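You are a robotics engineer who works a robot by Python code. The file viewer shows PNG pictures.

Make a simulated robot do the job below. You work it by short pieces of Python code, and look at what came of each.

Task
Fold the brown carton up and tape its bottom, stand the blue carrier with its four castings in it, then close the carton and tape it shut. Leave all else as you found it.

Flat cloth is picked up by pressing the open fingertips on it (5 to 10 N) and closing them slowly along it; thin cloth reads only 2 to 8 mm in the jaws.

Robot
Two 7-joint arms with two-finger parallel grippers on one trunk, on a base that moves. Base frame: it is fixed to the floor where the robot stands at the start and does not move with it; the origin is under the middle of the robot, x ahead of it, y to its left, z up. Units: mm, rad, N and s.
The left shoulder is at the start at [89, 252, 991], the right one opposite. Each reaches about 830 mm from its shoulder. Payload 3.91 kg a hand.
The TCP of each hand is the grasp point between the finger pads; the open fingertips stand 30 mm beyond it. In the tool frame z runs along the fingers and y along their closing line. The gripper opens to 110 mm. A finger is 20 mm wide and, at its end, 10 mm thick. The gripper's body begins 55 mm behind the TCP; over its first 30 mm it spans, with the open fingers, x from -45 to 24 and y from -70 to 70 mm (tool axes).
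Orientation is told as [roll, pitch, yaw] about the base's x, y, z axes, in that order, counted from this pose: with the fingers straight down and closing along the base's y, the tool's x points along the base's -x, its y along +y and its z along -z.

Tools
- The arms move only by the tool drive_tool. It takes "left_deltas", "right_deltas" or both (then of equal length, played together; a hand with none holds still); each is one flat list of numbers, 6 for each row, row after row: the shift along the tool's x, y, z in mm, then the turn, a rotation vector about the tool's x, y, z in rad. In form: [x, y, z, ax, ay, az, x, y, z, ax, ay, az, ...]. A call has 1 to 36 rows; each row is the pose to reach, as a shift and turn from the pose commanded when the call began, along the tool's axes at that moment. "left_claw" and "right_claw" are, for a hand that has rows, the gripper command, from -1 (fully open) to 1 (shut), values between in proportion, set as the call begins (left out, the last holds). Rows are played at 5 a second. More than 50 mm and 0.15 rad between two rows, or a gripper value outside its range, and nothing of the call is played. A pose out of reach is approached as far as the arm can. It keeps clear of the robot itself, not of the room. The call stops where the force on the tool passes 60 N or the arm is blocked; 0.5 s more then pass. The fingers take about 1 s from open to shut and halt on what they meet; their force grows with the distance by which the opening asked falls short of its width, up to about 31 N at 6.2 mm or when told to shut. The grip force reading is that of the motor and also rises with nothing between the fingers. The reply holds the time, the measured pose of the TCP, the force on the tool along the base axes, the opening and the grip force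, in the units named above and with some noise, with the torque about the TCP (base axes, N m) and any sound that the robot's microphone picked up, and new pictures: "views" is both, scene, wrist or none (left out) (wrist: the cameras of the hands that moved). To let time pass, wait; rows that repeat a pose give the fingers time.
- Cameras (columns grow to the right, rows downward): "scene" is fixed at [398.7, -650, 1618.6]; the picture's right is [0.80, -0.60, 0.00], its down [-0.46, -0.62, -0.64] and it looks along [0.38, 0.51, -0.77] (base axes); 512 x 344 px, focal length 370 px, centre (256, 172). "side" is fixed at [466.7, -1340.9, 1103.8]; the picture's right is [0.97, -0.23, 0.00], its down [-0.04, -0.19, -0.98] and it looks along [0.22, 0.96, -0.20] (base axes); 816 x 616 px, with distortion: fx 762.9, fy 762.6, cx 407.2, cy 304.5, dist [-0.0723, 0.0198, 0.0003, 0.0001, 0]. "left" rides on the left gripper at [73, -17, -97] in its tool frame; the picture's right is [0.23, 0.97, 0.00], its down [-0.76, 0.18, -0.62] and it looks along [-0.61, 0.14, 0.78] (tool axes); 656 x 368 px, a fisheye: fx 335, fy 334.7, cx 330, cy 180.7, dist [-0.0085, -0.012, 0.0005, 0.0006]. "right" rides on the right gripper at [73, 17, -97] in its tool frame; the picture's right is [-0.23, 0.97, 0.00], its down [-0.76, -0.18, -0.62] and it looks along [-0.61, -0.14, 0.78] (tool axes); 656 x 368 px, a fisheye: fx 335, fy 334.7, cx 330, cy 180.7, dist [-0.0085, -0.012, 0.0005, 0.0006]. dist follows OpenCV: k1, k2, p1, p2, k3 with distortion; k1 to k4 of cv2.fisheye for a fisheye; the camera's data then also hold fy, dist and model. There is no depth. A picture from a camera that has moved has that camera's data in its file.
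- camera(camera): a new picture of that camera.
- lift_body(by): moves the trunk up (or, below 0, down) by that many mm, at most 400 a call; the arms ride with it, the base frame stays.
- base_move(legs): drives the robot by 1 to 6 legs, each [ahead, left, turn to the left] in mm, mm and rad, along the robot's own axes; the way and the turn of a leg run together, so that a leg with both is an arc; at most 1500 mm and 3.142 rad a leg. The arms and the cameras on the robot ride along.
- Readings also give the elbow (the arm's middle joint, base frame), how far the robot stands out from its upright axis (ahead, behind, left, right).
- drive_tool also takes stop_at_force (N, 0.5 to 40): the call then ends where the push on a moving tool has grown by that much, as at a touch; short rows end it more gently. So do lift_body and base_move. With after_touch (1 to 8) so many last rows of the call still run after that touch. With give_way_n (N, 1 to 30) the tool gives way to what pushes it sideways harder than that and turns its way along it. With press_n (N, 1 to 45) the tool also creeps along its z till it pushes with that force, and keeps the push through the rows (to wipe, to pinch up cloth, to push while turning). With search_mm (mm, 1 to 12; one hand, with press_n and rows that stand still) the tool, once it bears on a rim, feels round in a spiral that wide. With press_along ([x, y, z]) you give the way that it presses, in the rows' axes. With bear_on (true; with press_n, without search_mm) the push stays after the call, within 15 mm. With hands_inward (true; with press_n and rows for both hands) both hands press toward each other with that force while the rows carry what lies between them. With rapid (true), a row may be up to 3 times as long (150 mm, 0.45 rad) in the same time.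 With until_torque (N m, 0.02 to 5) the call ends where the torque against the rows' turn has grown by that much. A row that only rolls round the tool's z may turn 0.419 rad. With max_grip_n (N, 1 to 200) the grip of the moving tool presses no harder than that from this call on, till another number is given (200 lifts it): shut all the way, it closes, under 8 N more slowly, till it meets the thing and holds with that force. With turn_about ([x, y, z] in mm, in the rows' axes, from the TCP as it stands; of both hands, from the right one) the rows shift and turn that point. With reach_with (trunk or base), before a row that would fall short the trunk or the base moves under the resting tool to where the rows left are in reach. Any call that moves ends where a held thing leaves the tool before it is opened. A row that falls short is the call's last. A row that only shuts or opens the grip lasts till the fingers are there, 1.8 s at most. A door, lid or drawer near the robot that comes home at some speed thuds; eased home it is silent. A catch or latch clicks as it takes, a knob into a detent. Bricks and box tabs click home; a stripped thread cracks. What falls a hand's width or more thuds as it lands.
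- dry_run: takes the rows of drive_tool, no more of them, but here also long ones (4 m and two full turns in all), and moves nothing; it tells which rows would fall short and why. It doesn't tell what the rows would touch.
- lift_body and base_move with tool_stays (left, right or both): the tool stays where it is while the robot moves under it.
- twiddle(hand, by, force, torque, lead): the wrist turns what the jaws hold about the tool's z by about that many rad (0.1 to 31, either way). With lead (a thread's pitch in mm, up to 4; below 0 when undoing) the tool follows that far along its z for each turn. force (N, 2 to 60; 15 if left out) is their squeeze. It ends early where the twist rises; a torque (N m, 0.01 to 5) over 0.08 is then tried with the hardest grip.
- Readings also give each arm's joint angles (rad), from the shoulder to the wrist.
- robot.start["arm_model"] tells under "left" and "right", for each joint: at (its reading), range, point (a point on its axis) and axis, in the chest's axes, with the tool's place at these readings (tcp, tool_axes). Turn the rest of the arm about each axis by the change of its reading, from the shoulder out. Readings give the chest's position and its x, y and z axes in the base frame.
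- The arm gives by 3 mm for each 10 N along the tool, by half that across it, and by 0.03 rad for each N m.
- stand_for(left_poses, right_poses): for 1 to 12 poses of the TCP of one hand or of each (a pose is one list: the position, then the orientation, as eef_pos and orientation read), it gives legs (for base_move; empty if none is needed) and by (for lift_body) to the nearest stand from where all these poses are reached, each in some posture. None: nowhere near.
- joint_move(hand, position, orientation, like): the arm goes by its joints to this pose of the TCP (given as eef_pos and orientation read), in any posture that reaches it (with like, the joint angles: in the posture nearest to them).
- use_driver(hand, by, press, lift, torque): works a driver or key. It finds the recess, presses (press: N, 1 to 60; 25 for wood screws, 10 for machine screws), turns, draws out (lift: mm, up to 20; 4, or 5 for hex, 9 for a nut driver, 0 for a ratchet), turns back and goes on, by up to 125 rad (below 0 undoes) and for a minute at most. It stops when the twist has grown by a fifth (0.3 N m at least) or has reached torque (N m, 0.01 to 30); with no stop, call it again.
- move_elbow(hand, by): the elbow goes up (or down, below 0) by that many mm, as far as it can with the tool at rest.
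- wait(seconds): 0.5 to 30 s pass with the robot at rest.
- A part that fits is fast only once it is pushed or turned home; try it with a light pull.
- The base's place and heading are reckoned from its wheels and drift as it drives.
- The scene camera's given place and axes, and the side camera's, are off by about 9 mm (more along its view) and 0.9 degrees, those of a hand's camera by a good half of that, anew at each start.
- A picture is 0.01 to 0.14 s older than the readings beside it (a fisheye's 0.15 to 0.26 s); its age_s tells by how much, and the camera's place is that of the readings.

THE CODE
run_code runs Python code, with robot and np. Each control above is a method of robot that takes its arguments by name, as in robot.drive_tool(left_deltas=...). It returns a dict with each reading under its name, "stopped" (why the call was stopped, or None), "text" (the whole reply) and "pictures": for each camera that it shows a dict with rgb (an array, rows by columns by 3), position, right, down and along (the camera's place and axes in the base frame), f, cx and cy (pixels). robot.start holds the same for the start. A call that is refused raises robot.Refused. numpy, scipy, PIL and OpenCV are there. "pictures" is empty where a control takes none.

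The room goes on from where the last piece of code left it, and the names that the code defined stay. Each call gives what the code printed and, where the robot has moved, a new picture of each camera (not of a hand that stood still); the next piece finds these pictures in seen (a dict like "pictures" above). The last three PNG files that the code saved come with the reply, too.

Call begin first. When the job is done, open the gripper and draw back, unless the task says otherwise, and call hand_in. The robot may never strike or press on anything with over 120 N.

Request:
begin()

```text
The code runs in /workdir/runs/start0.
clock: 0.0
left_eef_pos: [355.6, 87.0, 939.4]
left_orientation: [-0.001, -0.002, -0.001]
left_contact_force: [-0.3, 0.2, 0.3]
left_ft_torque: [-0.01, 0.0, -0.02]
left_width: 109.9
left_grasp_force: 0.1
left_joint angles: [2.154, 0.4, -1.031, 2.208, -1.279, 2.011, -1.279]
left_elbow: [407.0, 354.2, 992.2]
right_eef_pos: [404.3, -316.6, 923.1]
right_orientation: [-0.001, -0.002, 0.0]
right_contact_force: [-0.2, 0.0, 0.0]
right_ft_torque: [0.0, 0.01, -0.03]
right_width: 110.0
right_grasp_force: 0.0
right_joint angles: [1.995, 1.145, -0.895, 2.204, 1.798, -2.011, 1.08]
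right_elbow: [248.3, -544.1, 976.0]
trunk travel left (down, up): [-250.0, 264.0]
robot x, y, heading: [-0.6, -1.6, 0.0]
stands out: [472.0, 321.0, 429.0, 621.0]
chest position: [73.1, 0.8, 1002.2]
chest axes: [[0.8068, 0.0, -0.5908], [0.0, 1.0, 0.0], [0.5908, 0.0, 0.8068]]
at 0 s; pictures: scene, right, left, side
```

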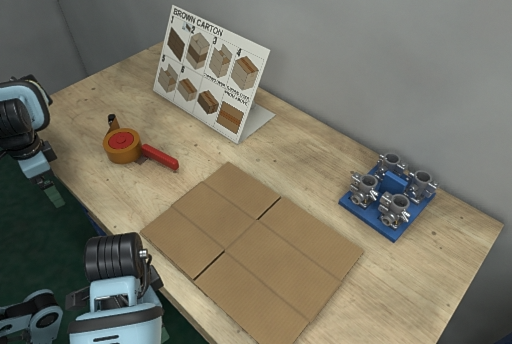

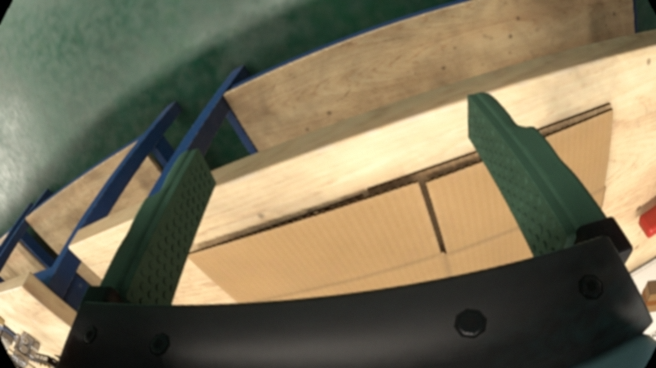

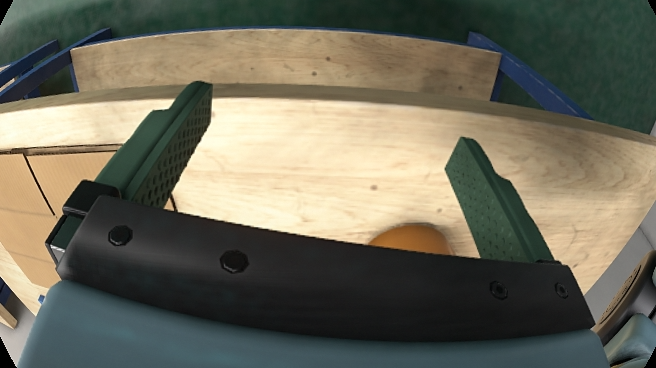

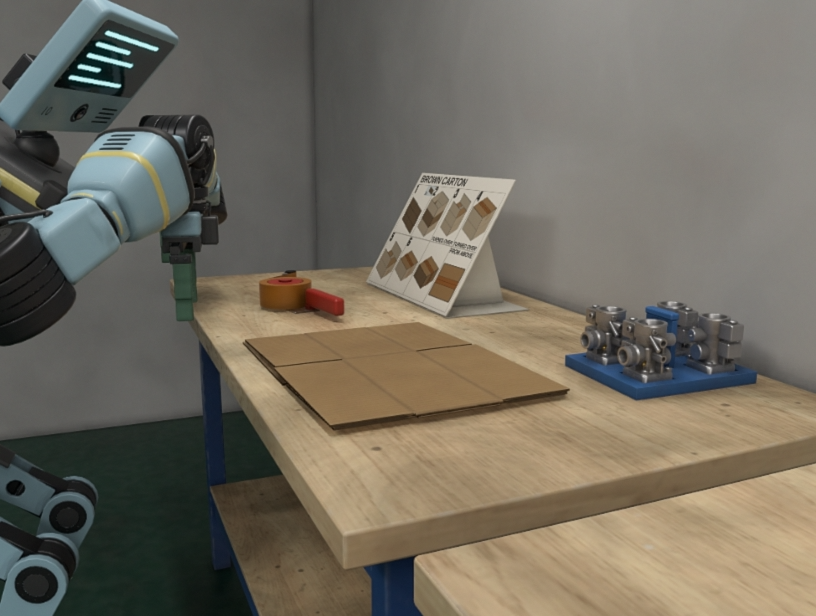

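```python
import numpy as np, cv2, os
from PIL import Image
print(os.getcwd(), os.listdir('.'))
st = robot.start
print(st.keys())
for k,v in st['pictures'].items():
    print(k, {a:(b if a!='rgb' else b.shape) for a,b in v.items()})
print(st['arm_model'])
def crop(rgb, x0,y0,x1,y1, s, name):
    im = Image.fromarray(np.asarray(rgb).astype(np.uint8)).crop((x0,y0,x1,y1))
    im = im.resize((int((x1-x0)*s), int((y1-y0)*s)), Image.LANCZOS)
    im.save(name)
crop(st['pictures']['side']['rgb'], 350,160,540,330, 6, 'a.png')
crop(st['pictures']['scene']['rgb'], 140,0,290,150, 7, 'b.png')
crop(st['pictures']['scene']['rgb'], 0,0,512,344, 2.8, 'c.png')
```

```text
/workdir/runs/start0 ['now.json', '.link', '.new', '.mark', '.shown', 'printed.txt', 'pics']
dict_keys(['stopped', 'text', 'clock', 'left_eef_pos', 'left_orientation', 'left_contact_force', 'left_ft_torque', 'left_width', 'left_grasp_force', 'left_joint angles', 'left_elbow', 'right_eef_pos', 'right_orientation', 'right_contact_force', 'right_ft_torque', 'right_width', 'right_grasp_force', 'right_joint angles', 'right_elbow', 'trunk travel left (down, up)', 'robot x, y, heading', 'stands out', 'chest position', 'chest axes', 'pictures', 'arm_model'])
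scene {'position': array([ 398.7, -650. , 1618.6]), 'right': array([ 0.7985, -0.6019,  0.    ]), 'down': array([-0.4638, -0.6153, -0.6374]), 'along': array([ 0.3837,  0.509 , -0.7705]), 'f': 370.4, 'cx': 256.0, 'cy': 172.0, 'age_s': 0.022, 'rgb': (344, 512, 3)}
right {'position': array([ 330.4, -299.1, 1020.7]), 'right': array([ 2.283e-01,  9.736e-01, -3.000e-04]), 'down': array([ 0.7592, -0.1777,  0.6261]), 'along': array([ 0.6095, -0.1432, -0.7797]), 'f': 335.0, 'cx': 330.0, 'cy': 180.7, 'fy': 334.7, 'dist': array([-0.0085, -0.012 ,  0.0005,  0.0006]), 'model': 'fisheye', 'age_s': 0.188, 'rgb': (368, 656, 3)}
left {'position': array([ 281.3,   69.4, 1037.4]), 'right': array([-0.2272,  0.9738,  0.0015]), 'down': array([0.7615, 0.1767, 0.6236]), 'along': array([ 0.6071,  0.1429, -0.7817]), 'f': 335.0, 'cx': 330.0, 'cy': 180.7, 'fy': 334.7, 'dist': array([-0.0085, -0.012 ,  0.0005,  0.0006]), 'model': 'fisheye', 'age_s': 0.175, 'rgb': (368, 656, 3)}
side {'position': array([  466.7, -1340.9,  1103.8]), 'right': array([ 0.9743, -0.2251,  0.    ]), 'down': array([-0.0445, -0.1924, -0.9803]), 'along': array([ 0.2207,  0.9551, -0.1975]), 'f': 762.9, 'cx': 407.2, 'cy': 304.5, 'fy': 762.6, 'dist': array([-0.0723,  0.0198,  0.0003,  0.0001,  0.    ]), 'model': 'radial', 'age_s': 0.021, 'rgb': (616, 816, 3)}
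{'left': {'at': [2.15443, 0.39933, -1.03219, 2.20837, -1.27985, 2.00992, -1.27933], 'range': [[-1.15192, 2.96706], [-0.40143, 2.56563], [-2.56563, 2.56563], [0.03491, 2.51327], [-2.86234, 2.86234], [-2.00713, 2.00713], [-3.00197, 3.00197]], 'point': [[20.0, 182.0, 0.0], [20.0, 252.0, 0.0], [96.8, 290.8, 50.7], [275.7, 357.7, 187.3], [248.9, 267.7, 229.1], [152.6, 86.6, 268.7], [185.1, 86.6, 224.3]], 'axis': [[0.0, -1.0, 0.0], [-0.551, 0.0, 0.8345], [-0.7688, -0.3888, -0.5077], [0.6394, -0.4725, -0.6065], [0.4609, 0.867, -0.1895], [0.7729, -0.2872, 0.5658], [-0.5907, 0.0, 0.8069]], 'slides': [False, False, False, False, False, False, False], 'tcp': [264.8, 86.6, 115.4], 'tool_axes': [[-0.8069, -0.0001, -0.5907], [-0.0001, 1.0, -0.0001], [0.5907, 0.0, -0.8069]]}, 'right': {'at': [1.99578, 1.14424, -0.89588, 2.20418, 1.79839, -2.0101, 1.08106], 'range': [[-1.15192, 2.96706], [-0.40143, 2.56563], [-2.56563, 2.56563], [0.03491, 2.51327], [-2.86234, 2.86234], [-2.00713, 2.00713], [-3.00197, 3.00197]], 'point': [[20.0, -182.0, 0.0], [20.0, -252.0, 0.0], [57.6, -342.9, 17.0], [157.1, -545.3, 82.6], [182.2, -483.0, 160.5], [201.2, -316.1, 284.6], [233.8, -316.1, 240.3]], 'axis': [[0.0, -1.0, 0.0], [0.4123, 0.0, -0.9111], [0.3769, -0.9104, 0.1706], [-0.8401, -0.2585, 0.4768], [0.0913, 0.7992, 0.5941], [0.7105, -0.4703, 0.5235], [0.5927, -0.0011, -0.8054]], 'slides': [False, False, False, False, False, False, False], 'tcp': [313.9, -316.3, 131.6], 'tool_axes': [[-0.8054, -0.0001, -0.5927], [0.0005, 1.0, -0.001], [0.5927, -0.0011, -0.8054]]}}
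at 0 s; pictures: a.png, b.png, c.png
```

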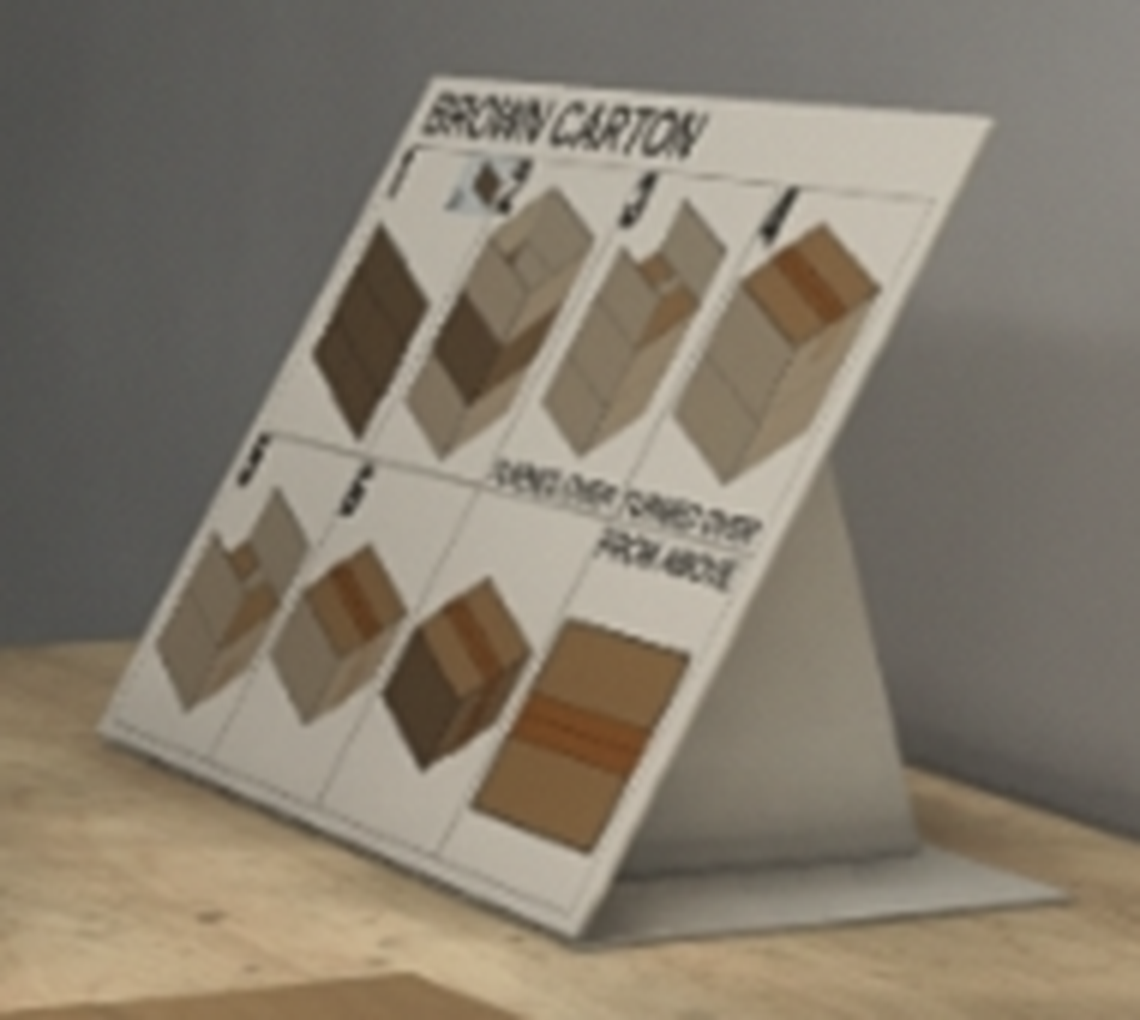

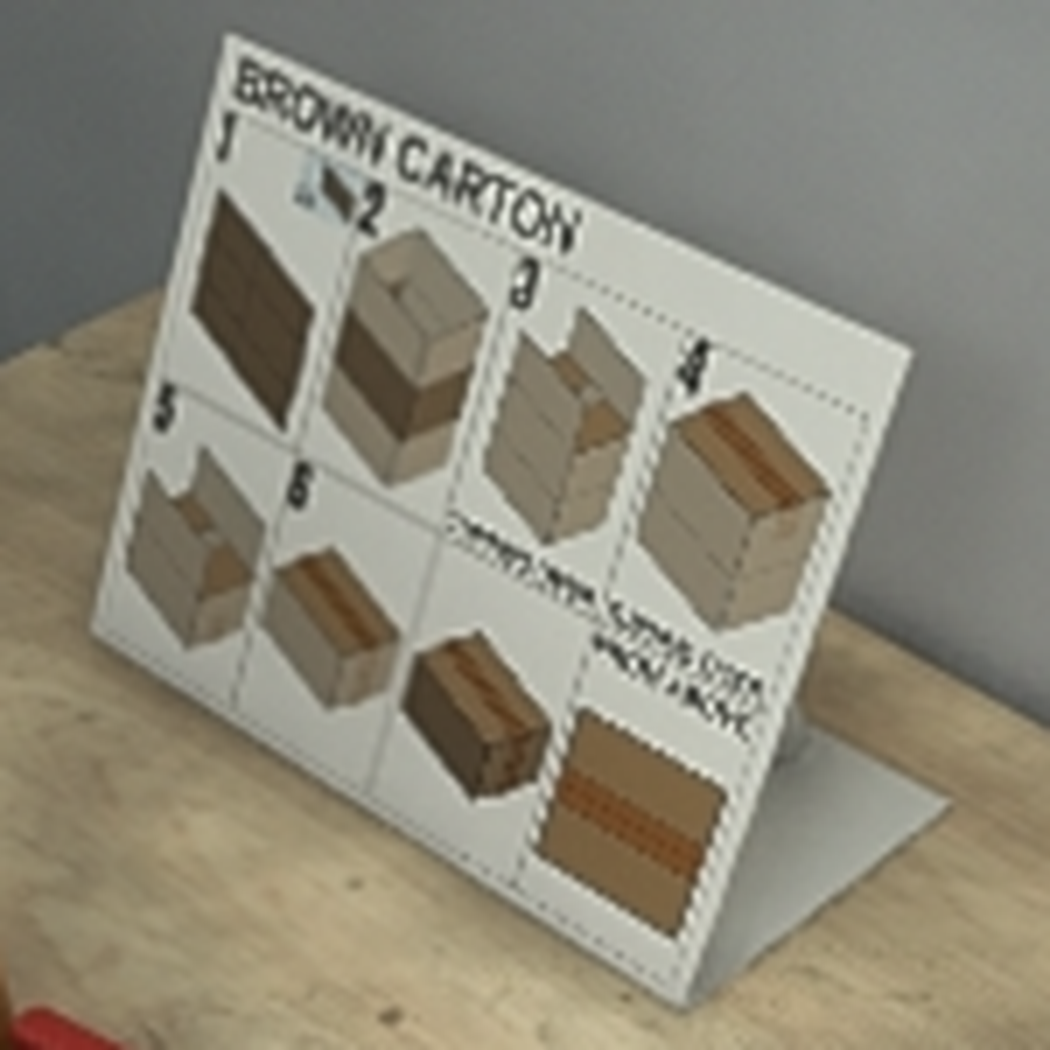

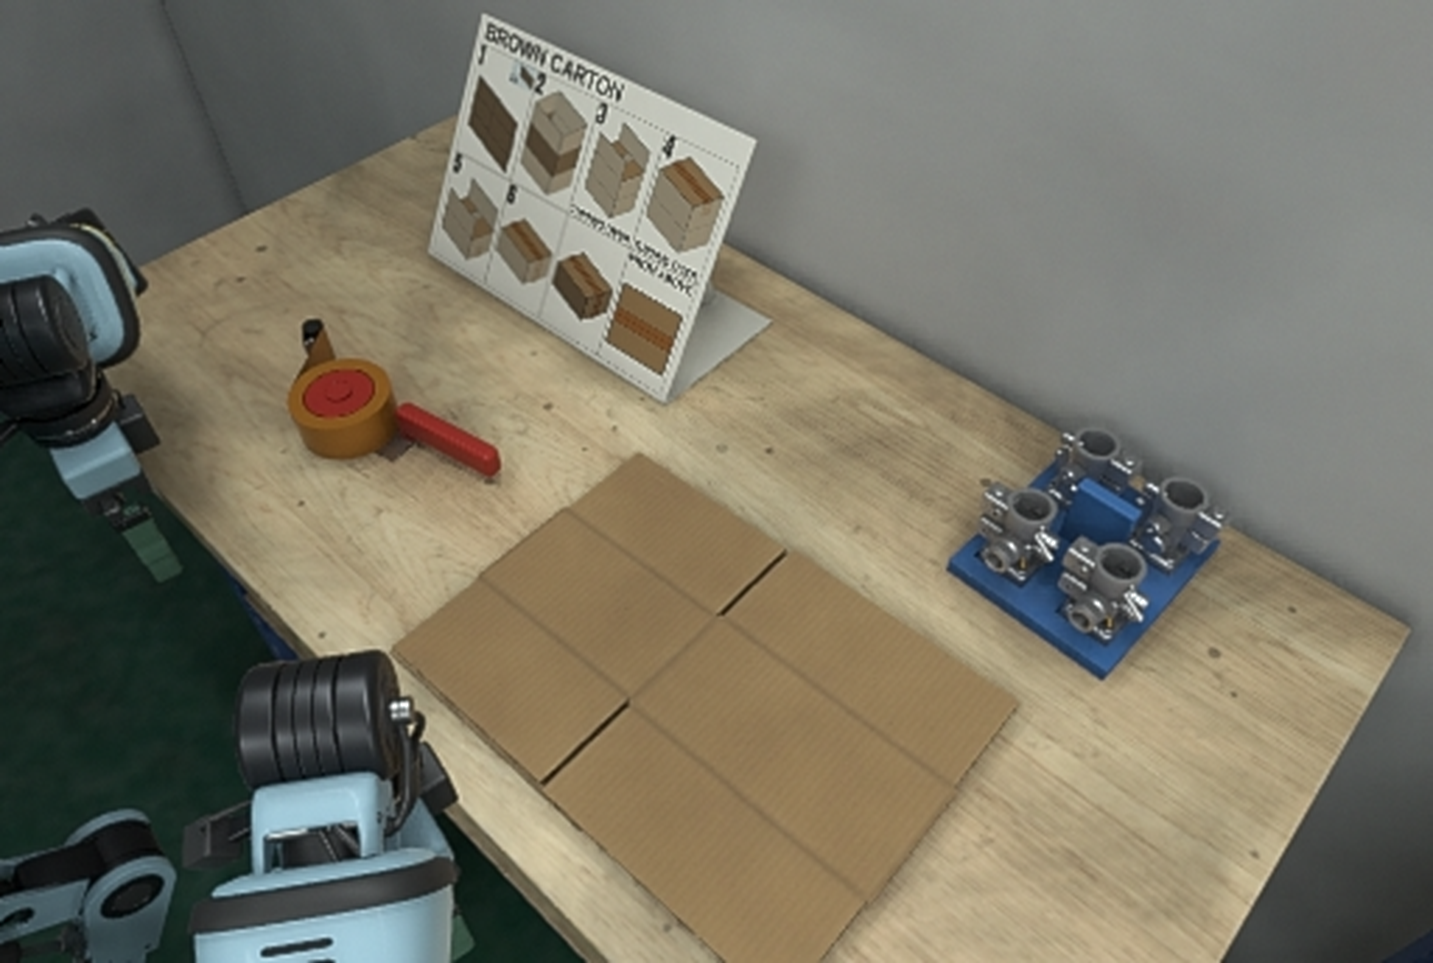

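```python
lib = r'''
import numpy as np, cv2
from PIL import Image, ImageDraw
from scipy.spatial.transform import Rotation as Rot, Slerp
np.set_printoptions(precision=1, suppress=True, linewidth=160)
R0 = np.diag([-1.,1.,-1.])
def rpy2R(o): return Rot.from_euler('xyz', o).as_matrix() @ R0
def R2rpy(R): return Rot.from_matrix(R @ R0).as_euler('xyz')
def unit(v):
    v=np.asarray(v,float); return v/np.linalg.norm(v)
def Rzy(z,y):
    z=unit(z); y=np.asarray(y,float); y=unit(y-z*(y@z)); x=np.cross(y,z)
    return np.stack([x,y,z],1)
def Rzx(z,x):
    z=unit(z); x=np.asarray(x,float); x=unit(x-z*(x@z)); y=np.cross(z,x)
    return np.stack([x,y,z],1)
def rot(ax,deg): return Rot.from_rotvec(unit(ax)*np.radians(deg)).as_matrix()
def camR(c): return np.stack([c['right'],c['down'],c['along']],1)
def K(c): return np.array([[c['f'],0,c['cx']],[0,c.get('fy',c['f']),c['cy']],[0,0,1.]])
def ray(c,uv):
    uv=np.array(uv,float).reshape(1,1,2); m=c.get('model')
    if m=='fisheye':
        x=(uv[0,0,0]-c['cx'])/c['f']; y=(uv[0,0,1]-c['cy'])/c['fy']; td=np.hypot(x,y); t=td; k=c['dist']
        for i in range(20): t=td/(1+k[0]*t**2+k[1]*t**4+k[2]*t**6+k[3]*t**8)
        d=np.array([np.sin(t)*x/max(td,1e-9),np.sin(t)*y/max(td,1e-9),np.cos(t)])
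    elif m=='radial':
        p=cv2.undistortPoints(uv,K(c),np.array(c['dist']))[0,0]; d=np.array([p[0],p[1],1])
    else: d=np.array([(uv[0,0,0]-c['cx'])/c['f'],(uv[0,0,1]-c['cy'])/c['f'],1])
    return unit(camR(c)@d)
def proj(c,P):
    P=np.atleast_2d(np.array(P,float)); q=(P-c['position'])@camR(c); m=c.get('model')
    if m=='fisheye':
        r=np.hypot(q[:,0],q[:,1]); t=np.arctan2(r,q[:,2]); k=c['dist']
        td=t*(1+k[0]*t**2+k[1]*t**4+k[2]*t**6+k[3]*t**8)
        o=np.stack([c['cx']+c['f']*td*q[:,0]/np.maximum(r,1e-9),c['cy']+c['fy']*td*q[:,1]/np.maximum(r,1e-9)],1)
    elif m=='radial':
        o=cv2.projectPoints(q.reshape(-1,1,3),np.zeros(3),np.zeros(3),K(c),np.array(c['dist']))[0][:,0]
    else: o=np.stack([c['cx']+c['f']*q[:,0]/q[:,2],c['cy']+c['f']*q[:,1]/q[:,2]],1)
    return o
def onplane(c,uv,p0,n):
    d=ray(c,uv); n=np.array(n,float); return c['position']+d*((np.array(p0,float)-c['position'])@n)/(d@n)
def onz(c,uv,z): return onplane(c,uv,[0,0,z],[0,0,1])
def tri(*obs):
    A=np.zeros((3,3)); b=np.zeros(3)
    for c,uv in obs:
        d=ray(c,uv); M=np.eye(3)-np.outer(d,d); A+=M; b+=M@c['position']
    p=np.linalg.solve(A,b)
    e=[float(np.linalg.norm(np.cross(p-c['position'],ray(c,uv)))) for c,uv in obs]
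    return p,np.round(e,1)
def crop(c,x0,y0,x1,y1,s,name,grid=0,pts=None,lines=None):
    rgb=c['rgb'] if isinstance(c,dict) else c
    im=Image.fromarray(np.asarray(rgb).astype(np.uint8)).crop((x0,y0,x1,y1))
    im=im.resize((int((x1-x0)*s),int((y1-y0)*s)),Image.BICUBIC); d=ImageDraw.Draw(im)
    T=lambda u,v:((u+.5-x0)*s,(v+.5-y0)*s)
    if grid:
        for u in range((x0//grid+1)*grid,x1,grid):
            X=T(u,0)[0]; d.line([(X,0),(X,8)],fill=(255,255,0)); d.text((X+2,8),str(u),fill=(255,255,0))
            for v in range((y0//grid+1)*grid,y1,grid):
                Y=T(u,v)[1]; d.line([(X-2,Y),(X+2,Y)],fill=(0,255,255)); d.line([(X,Y-2),(X,Y+2)],fill=(0,255,255))
        for v in range((y0//grid+1)*grid,y1,grid):
            Y=T(0,v)[1]; d.line([(0,Y),(8,Y)],fill=(255,255,0)); d.text((10,Y-5),str(v),fill=(255,255,0))
    if pts is not None:
        for u,v in proj(c,pts):
            X,Y=T(u,v); d.ellipse([X-3,Y-3,X+3,Y+3],outline=(255,0,255))
    if lines is not None:
        for a,b in lines:
            q=proj(c,np.linspace(a,b,12)); d.line([T(u,v) for u,v in q],fill=(255,0,255))
    im.save(name)
def rectify(c,o,ex,ey,w,h,s,name=None,grid=0):
    U,V=np.meshgrid((np.arange(int(w*s))+.5)/s,(np.arange(int(h*s))+.5)/s)
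    P=np.array(o,float)+U.reshape(-1,1)*np.array(ex,float)+V.reshape(-1,1)*np.array(ey,float)
    q=proj(c,P).astype(np.float32)
    im=cv2.remap(np.asarray(c['rgb']).astype(np.uint8),q[:,0].reshape(U.shape),q[:,1].reshape(U.shape),cv2.INTER_CUBIC)
    im=Image.fromarray(im)
    if grid:
        d=ImageDraw.Draw(im); ia=int(np.argmax(np.abs(ex))); ib=int(np.argmax(np.abs(ey)))
        for u in np.arange(0,w,grid):
            d.text((u*s+2,2),'%d'%(o[ia]+u*ex[ia]),fill=(255,255,0))
            for v in np.arange(0,h,grid):
                X,Y=u*s,v*s; d.line([(X-3,Y),(X+3,Y)],fill=(0,255,255)); d.line([(X,Y-3),(X,Y+3)],fill=(0,255,255))
        for v in np.arange(0,h,grid): d.text((2,v*s+2),'%d'%(o[ib]+v*ey[ib]),fill=(255,255,0))
    if name: im.save(name)
    return im
def topview(c,z,x0,x1,y0,y1,s,name=None,grid=50):
    return rectify(c,[x1,y1,z],[0,-1,0],[-1,0,0],y1-y0,x1-x0,s,name,grid)
'''
open('lib.py','w').write(lib); exec(lib)
S0=st['pictures']
crop(S0['side'],230,250,590,440,4,'a.png',grid=20)
crop(S0['scene'],90,100,380,344,5,'b.png',grid=20)
crop(S0['side'],550,280,780,410,5,'c.png',grid=20)
```

```text
at 0 s; pictures: a.png, b.png, c.png
```

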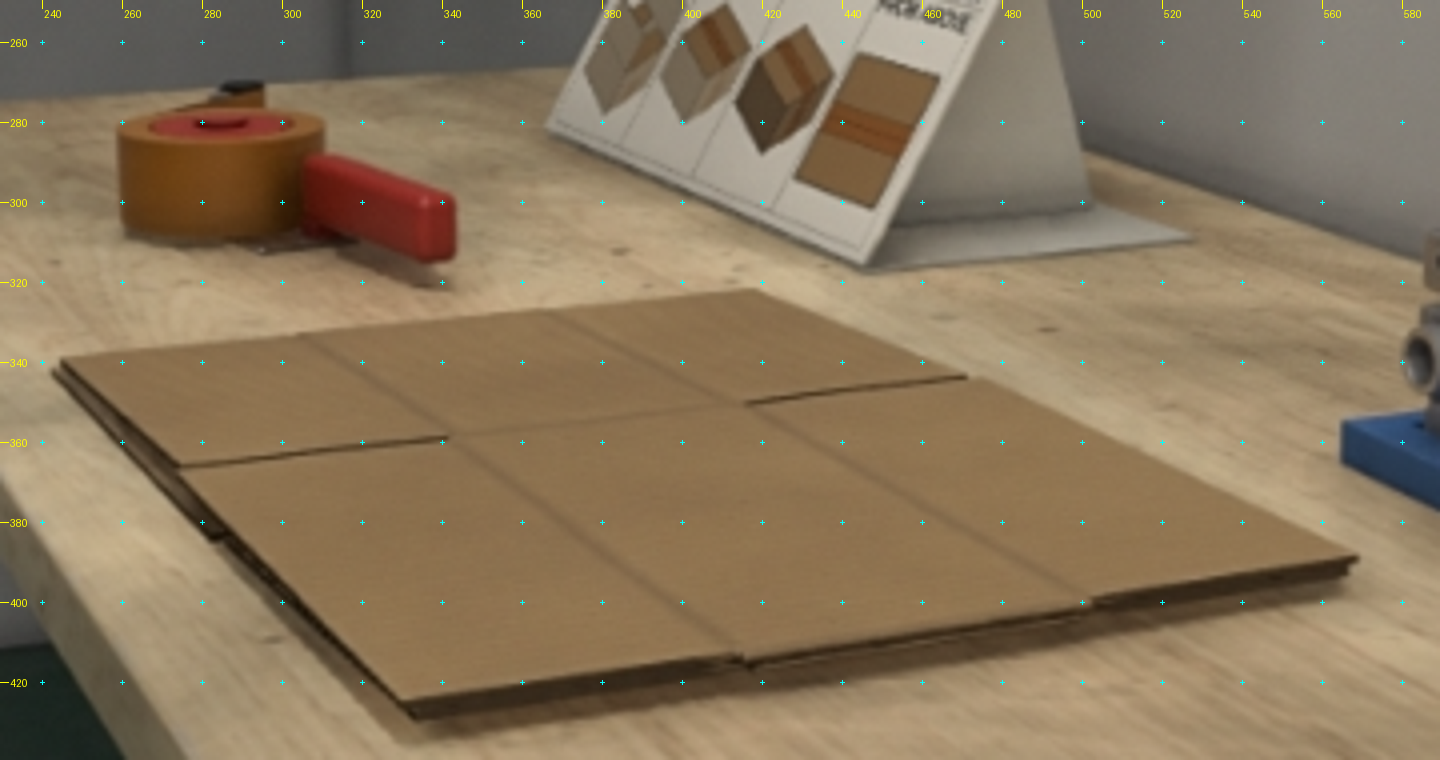

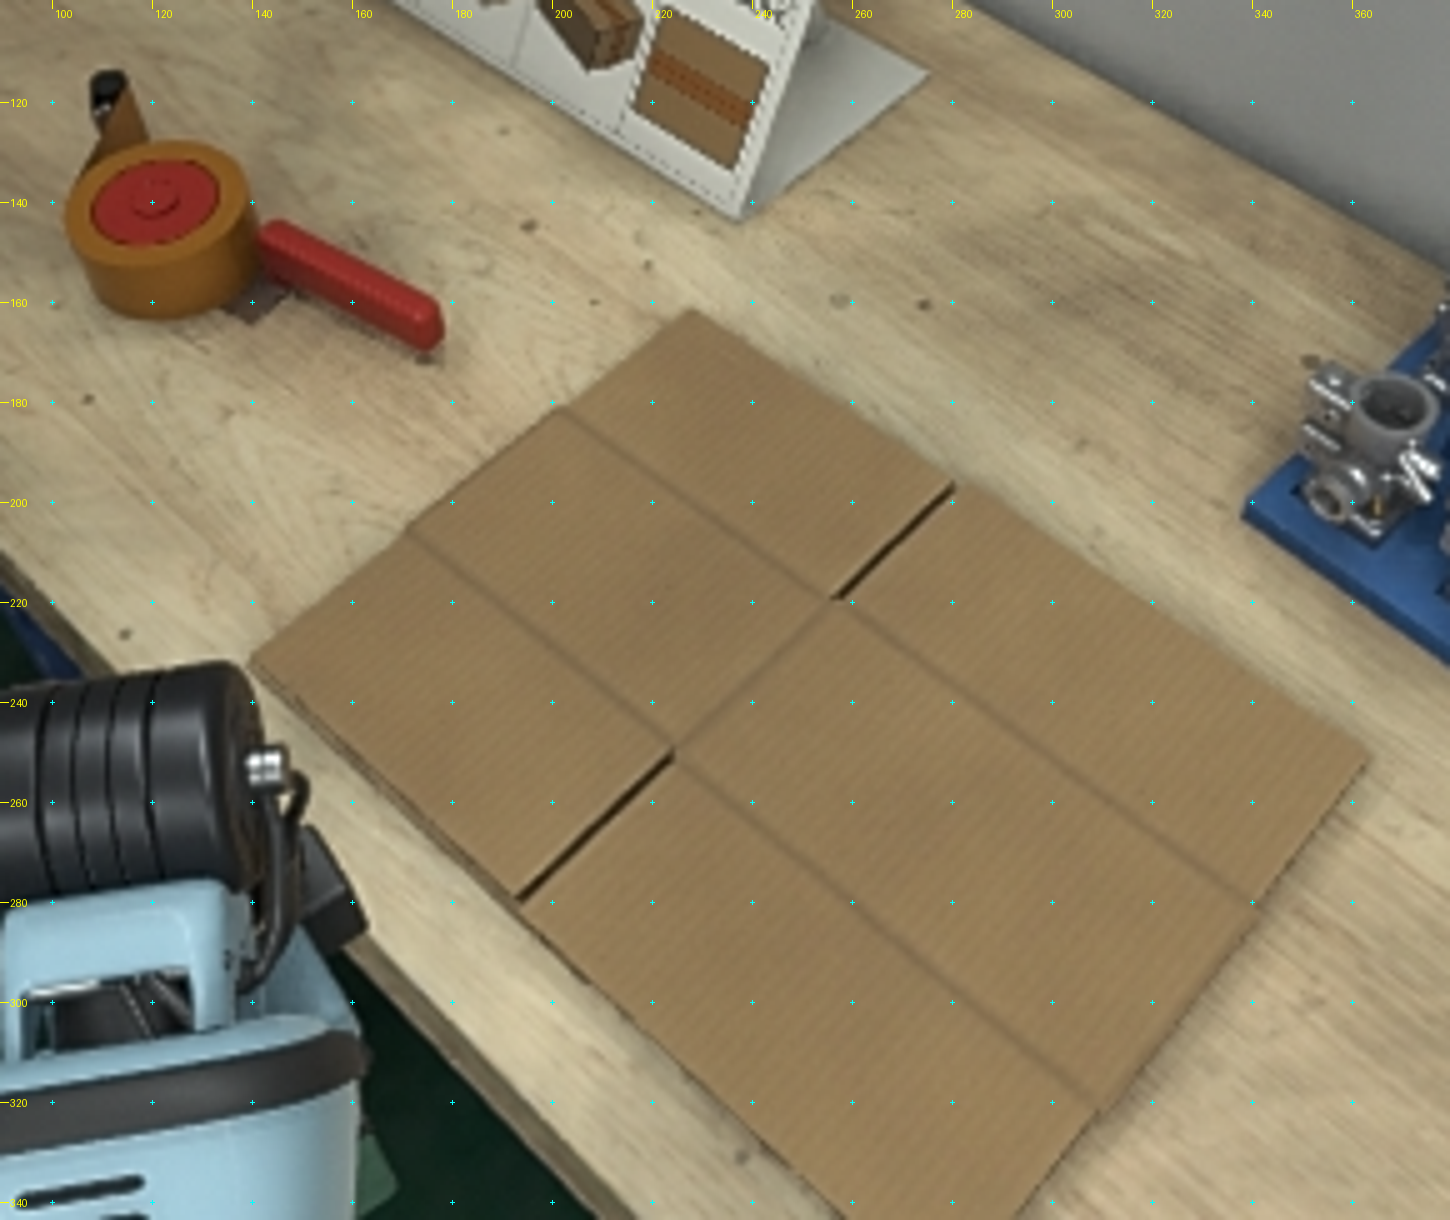

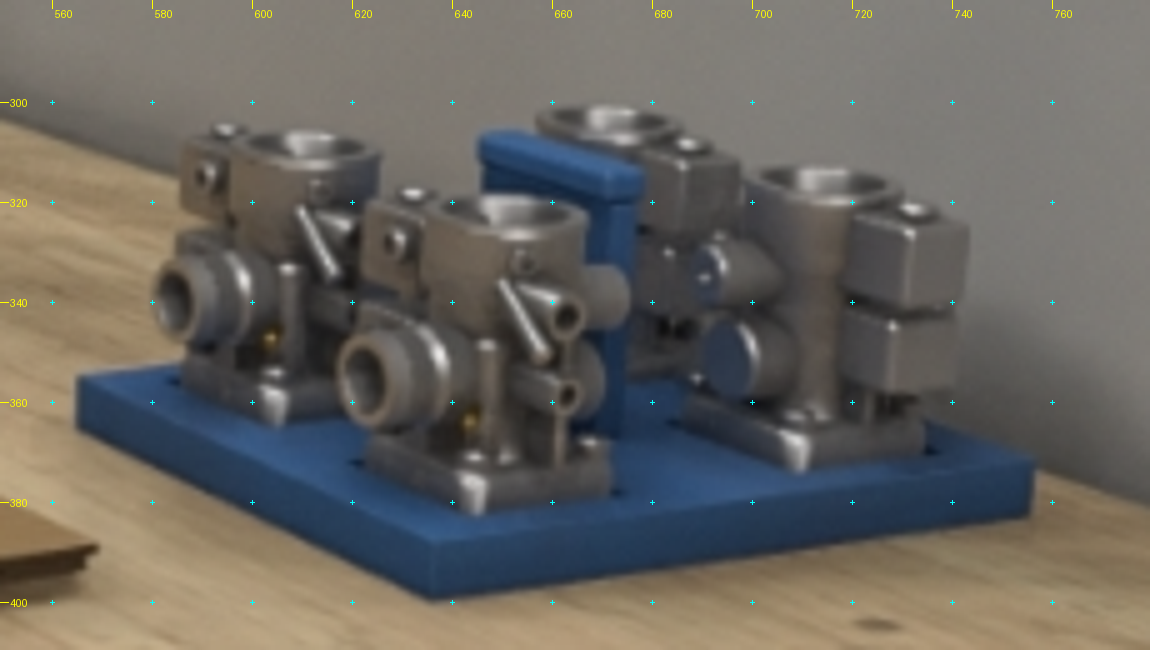

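```python
sc,sd=S0['scene'],S0['side']
prs={'NL':((140,231),(244.5,339)),'FL':((228,161.5),(418,321.5)),'slotN_out':((193.5,280),(274,366)),'slotN_in':((224,250),(341.5,358.5)),
'slotF_in':((256.5,219.5),(415.5,350)),'slotF_out':((280.5,196.5),(472,343.5)),'FR':((363.5,251),(569,388.5)),'FRh':((341.5,281.5),(502,399.5)),'NRh':((310,322),(416,413)),
'sheetR':((237,143.5),(446,316)),'sheetfoot':((275.5,114),(528,308.5)),'knot':((274,160.5),(491,331.5)),'knot2':((195,145),(384,312)),'hub':((120.5,139),(284.5,279))}
for k,(a,b) in prs.items(): print(k,*tri((sc,a),(sd,b)))
```

```text
NL [467.3 -84.6 797.2] [12.3 12.3]
FL [779.5 -23.8 795.8] [12. 12.]
slotN_out [ 506.4 -282.1  803.3] [10.7 10.7]
slotN_in [ 606.  -260.3  801.7] [11. 11.]
slotF_in [ 723.1 -238.3  801.1] [11.7 11.7]
slotF_out [ 820.2 -218.7  800.3] [11.7 11.7]
FR [ 875.2 -467.9  799.4] [8.7 8.7]
FRh [ 775.4 -490.5  800.2] [8.3 8.3]
NRh [ 658.  -514.   800.2] [10.5 10.5]
sheetR [845.6  23.4 792.4] [12.3 12.3]
sheetfoot [1027.3   59.2  790.7] [11.4 11.4]
knot [894.9 -97.5 787.5] [11.2 11.2]
knot2 [739.7  98.2 790.3] [13. 13.]
hub [554.8 197.5 848.3] [12.5 12.5]
at 0 s; pictures: none, as the robot has not moved
```

```python
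topview(sc,788,200,1300,-900,700,0.9,'a.png',grid=100)
for nm,uv in {'farR corner':(503.5,225),'near edge1':(90,210),'near edge2':(210,342),'right edge':(437,342),'far edge':(290,100),'left edge':(55,93),'left edge2':(160,43)}.items(): print(nm,onz(sc,uv,788))
for nm,uv in {'nearR corner':(343,535),'right edge':(815,435),'near edge':(195,315),'t2 corner':(416,556),'t2 edge':(815,465)}.items(): print(nm,onz(sd,uv,788))
print(st['text'][:200])
```

```text
farR corner [1218.9 -631.9  788. ]
near edge1 [377.1  61.1 788. ]
near edge2 [ 454.7 -414.5  788. ]
right edge [ 837.1 -702.8  788. ]
far edge [1101.6   86.5  788. ]
left edge [463.2 615.6 788. ]
left edge2 [910.9 681.5 788. ]
nearR corner [ 546.1 -757.7  788. ]
right edge [1104.7 -657.2  788. ]
near edge [388.2 178.5 788. ]
t2 corner [ 597.8 -804.6  788. ]
t2 edge [1041.8 -729.6  788. ]
clock: 0.0
left_eef_pos: [355.6, 87.0, 939.4]
left_orientation: [-0.001, -0.002, -0.001]
left_contact_force: [-0.3, 0.2, 0.3]
left_ft_torque: [-0.01, 0.0, -0.02]
left_width: 109.9
left_grasp_force: 0.
at 0 s; pictures: a.png
```

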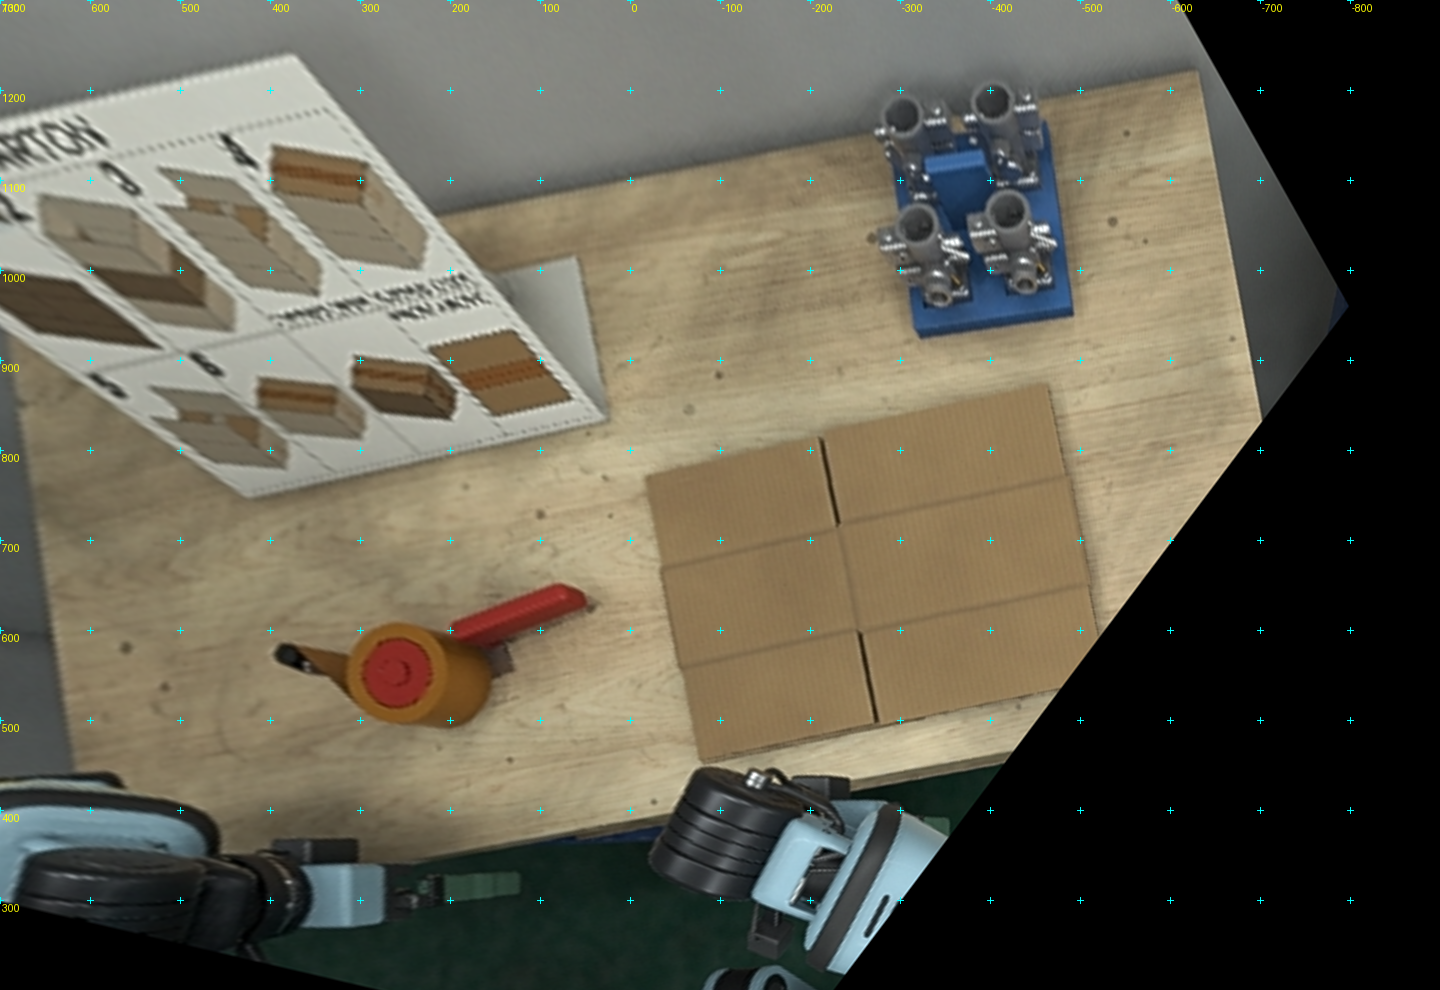

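```python
lib2 = r'''
G={'last':robot.start,'log':[]}
def upd(r):
    if 'left_eef_pos' in r or 'right_eef_pos' in r:
        d=dict(G['last']); d.update({k:v for k,v in r.items() if k!='pictures'}); G['last']=d
    return r
def pose(h):
    L=G['last']; return np.array(L[h+'_eef_pos'],float), rpy2R(L[h+'_orientation'])
def P(h): return pose(h)[0]
def RR(h): return pose(h)[1]
def F(h): return np.array(G['last'][h+'_contact_force'],float)
def claw(w): return float(np.clip(1-2*w/110.,-1,1))
def show(hs=('left','right'),j=False):
    L=G['last']
    if isinstance(hs,str): hs=[hs]
    for h in hs:
        p,R=pose(h)
        print(h[0].upper(),'p',p,'z',np.round(R[:,2],2).tolist(),'y',np.round(R[:,1],2).tolist(),'F',F(h),'T',L[h+'_ft_torque'],'w',L[h+'_width'],'g',L[h+'_grasp_force'], *(['q',L[h+'_joint angles'],'el',L[h+'_elbow']] if j else []))
def extra(r):
    out=[]
    for ln in r['text'].split('\n'):
        k=ln.split(':')[0]
        if k in robot.start and k!='stopped': continue
        if ln.strip(): out.append(ln)
    return ' | '.join(out)
def interp(a,b,t):
    rv=Rot.from_matrix(a[1].T@b[1]).as_rotvec()
    return a[0]+(np.asarray(b[0],float)-a[0])*t, a[1]@Rot.from_rotvec(rv*t).as_matrix()
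def dist(a,b): return np.linalg.norm(np.asarray(a[0])-np.asarray(b[0])), np.linalg.norm(Rot.from_matrix(a[1].T@b[1]).as_rotvec())
def norm_wps(h,w):
    if w is None: return None
    if isinstance(w,tuple): w=[w]
    out=[]; p,R=pose(h)
    for a,b in w:
        p=p if a is None else np.array(a,float); R=R if b is None else b; out.append((p,R))
    return out
def dense(wl,wr,step,ang):
    W={h:w for h,w in (('left',norm_wps('left',wl)),('right',norm_wps('right',wr))) if w is not None}
    n=max(len(w) for w in W.values())
    for h in W: W[h]=[pose(h)]+W[h]+[W[h][-1]]*(n-len(W[h]))
    rows={h:[] for h in W}
    for i in range(n):
        m=1
        for h in W:
            d,a=dist(W[h][i],W[h][i+1]); m=max(m,int(np.ceil(d/step-1e-6)),int(np.ceil(a/ang-1e-6)))
        for h in W: rows[h]+=[interp(W[h][i],W[h][i+1],(k+1)/m) for k in range(m)]
    return rows
def deltas(base,rows):
    p,R=base; out=[]
    for a,b in rows: out+=list(R.T@(a-p))+list(Rot.from_matrix(R.T@b).as_rotvec())
    return [float(x) for x in out]
def go(L=None,R=None,step=30,ang=0.1,lw=None,rw=None,hold=0,quiet=False,j=False,**kw):
    rows=dense(L,R,step,ang)
    for h in rows: rows[h]+=[rows[h][-1]]*hold
    n=len(list(rows.values())[0]); base={h:pose(h) for h in rows}; i=0
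    while i<n:
        a=dict(kw)
        for h in rows: a[h+'_deltas']=deltas(base[h],rows[h][i:i+36])
        if i==0:
            if lw is not None: a['left_claw']=claw(lw)
            if rw is not None: a['right_claw']=claw(rw)
        r=upd(robot.drive_tool(**a))
        e=extra(r)
        if r['stopped'] or (e and not quiet): print('  >>',e if e else r['stopped'])
        if r['stopped']: break
        for h in rows: base[h]=rows[h][min(i+36,n)-1]
        i+=36
    if not quiet:
        show(list(rows),j)
    for h in rows:
        d,a=dist(pose(h),rows[h][-1])
        if (d>6 or a>0.04) and not r['stopped']: print('  !! %s off by %.1f mm %.3f rad'%(h,d,a))
    return r
def mv(h,p=None,R=None,w=None,**kw):
    wp=p if isinstance(p,list) and isinstance(p[0],tuple) else (p,R)
    return go(L=wp,lw=w,**kw) if h=='left' else go(R=wp,rw=w,**kw)
def rel(h,d,R=None,**kw): return mv(h,P(h)+np.array(d,float),R,**kw)
def grip(h,w,n=1,**kw):
    a={h+'_deltas':[0.]*6*n,h+'_claw':claw(w)}; a.update(kw); r=upd(robot.drive_tool(**a)); e=extra(r)
    if e: print('  >>',e)
    show(h); return r
def dry(L=None,R=None,step=60,ang=0.25):
    rows=dense(L,R,step,ang); a={}
    for h in rows:
        rr=rows[h]
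        if len(rr)>36: rr=[rr[int(k)] for k in np.linspace(0,len(rr)-1,36)]
        a[h+'_deltas']=deltas(pose(h),rr)
    r=robot.dry_run(**a); print(r['text']); return r
def cam(n): return robot.camera(camera=n)['pictures'][n]
def wait(s=0.5):
    r=upd(robot.wait(seconds=s)); e=extra(r)
    if e: print('  >>',e)
    return r
def jm(h,p,R,like=None):
    a=dict(hand=h,position=[float(x) for x in p],orientation=[float(x) for x in R2rpy(R)])
    if like is not None: a['like']=[float(x) for x in like]
    r=upd(robot.joint_move(**a)); e=extra(r)
    if e: print('  >>',e)
    show(h,True); return r
'''
open('lib2.py','w').write(lib2); exec(lib2)
r=dry(L=([430,200,1000],R0))
mv('left',[430,200,1000],R0,j=True)
c=cam('left'); crop(c,0,0,656,368,2,'a.png')
```

```text
every row is in reach
  >> left joints allow a turn about the tool's z of: [1.222, -4.887]
L p [ 428.7  201.4 1001.5] z [-0.0, -0.0, -1.0] y [0.0, 1.0, -0.0] F [ 0.7  0.1 -0.1] T [0.0, 0.01, 0.0] w 109.9 g 0.2 q [2.55, 0.803, -1.347, 2.0, -1.133, 1.883, -1.847] el [322.5, 473.3, 1084.0]
at 2 s; pictures: scene, left, side, a.png
```

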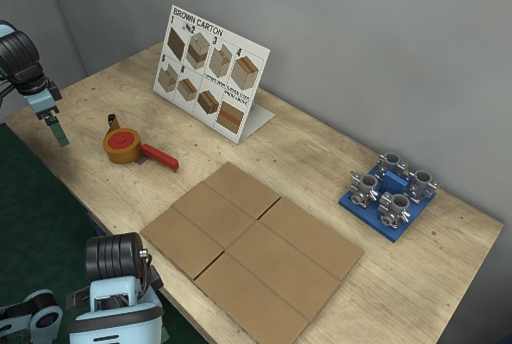

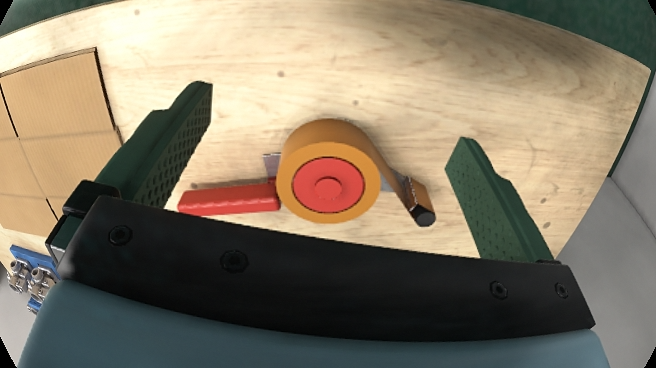

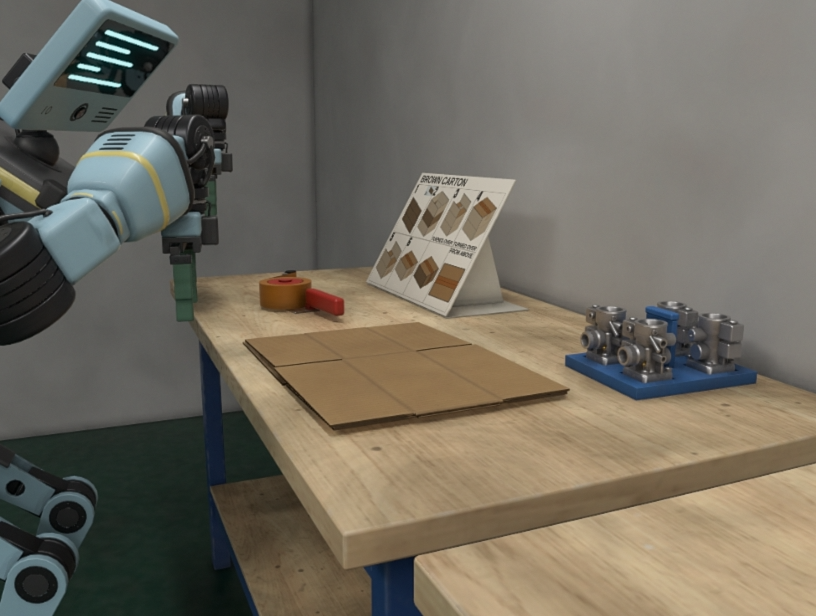

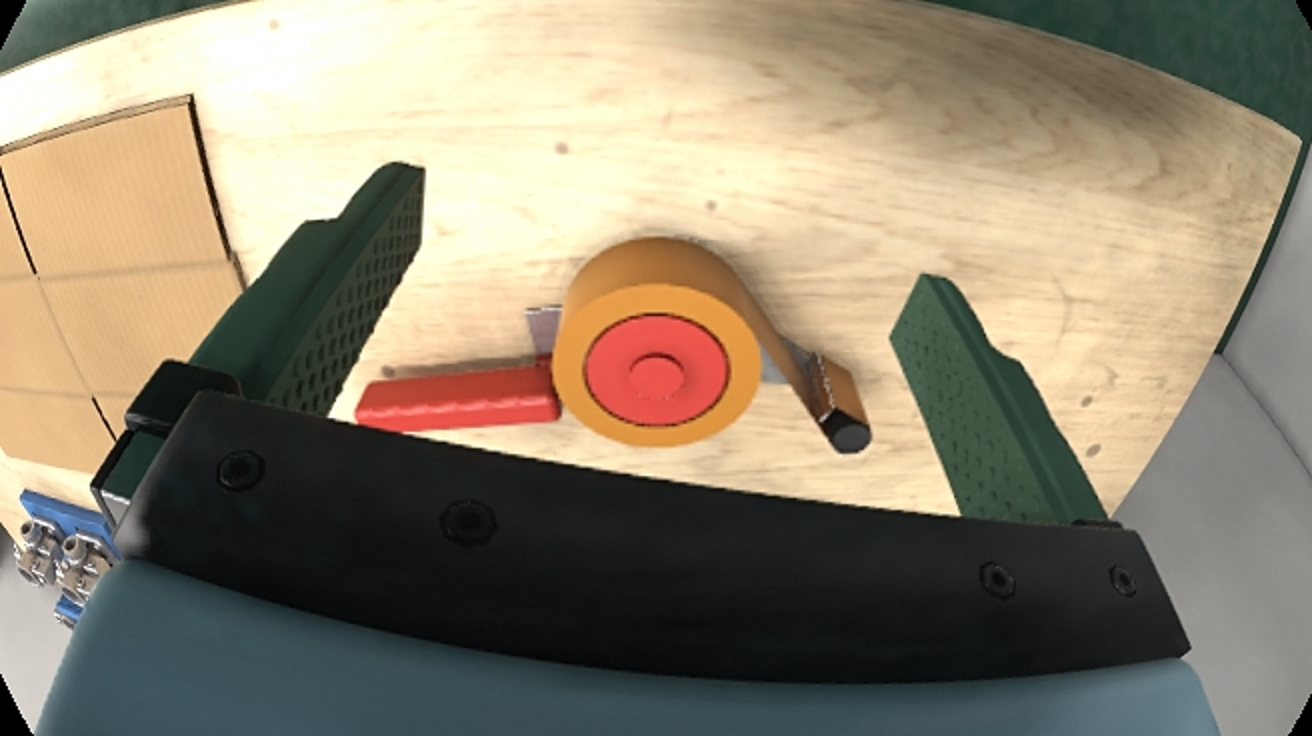

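```python
CAL={'left':[], 'right':[]}
def snap(h):
    wait(0.5); c=cam(h); c['tcp']=pose(h); c['w']=G['last'][h+'_width']; CAL[h].append(c); return c
c0=snap('left')
mv('left',[520,260,930],rot([0,1,0],12)@R0,j=True)
c1=snap('left'); crop(c1,130,20,560,260,3,'a.png')
mv('left',[560,270,920],rot([0,1,0],25)@R0,j=True)
c2=snap('left'); crop(c2,130,20,560,260,3,'b.png')
```

```text
>> left_mean force: [-0.21, 0.16, 0.25] | right_mean force: [0.04, -0.12, -0.06]
  >> left joints allow a turn about the tool's z of: [0.698, -5.411]
L p [520.3 258.8 930.1] z [-0.21, -0.0, -0.98] y [0.0, 1.0, -0.0] F [ 0.4 -0.1 -1.2] T [-0.02, 0.02, -0.03] w 109.9 g 0.1 q [2.463, 0.784, -1.597, 1.611, -1.211, 1.861, -2.265] el [336.5, 465.1, 1060.9]
  >> left_mean force: [0.24, -0.25, -0.28] | right_mean force: [-0.04, 0.33, -0.08]
  >> left joints allow a turn about the tool's z of: [0.524, -5.76]
L p [559.  269.9 918.5] z [-0.43, -0.0, -0.9] y [-0.0, 1.0, -0.0] F [ 0.4 -0.3 -0.9] T [0.03, -0.03, 0.0] w 109.9 g 0.0 q [2.536, 0.599, -1.857, 1.218, -1.025, 1.941, -2.51] el [367.1, 416.9, 1079.8]
  >> left_mean force: [0.34, -0.2, -0.03] | right_mean force: [0.27, 0.36, -0.01]
at 6 s; pictures: scene, left, side, a.png, b.png
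```

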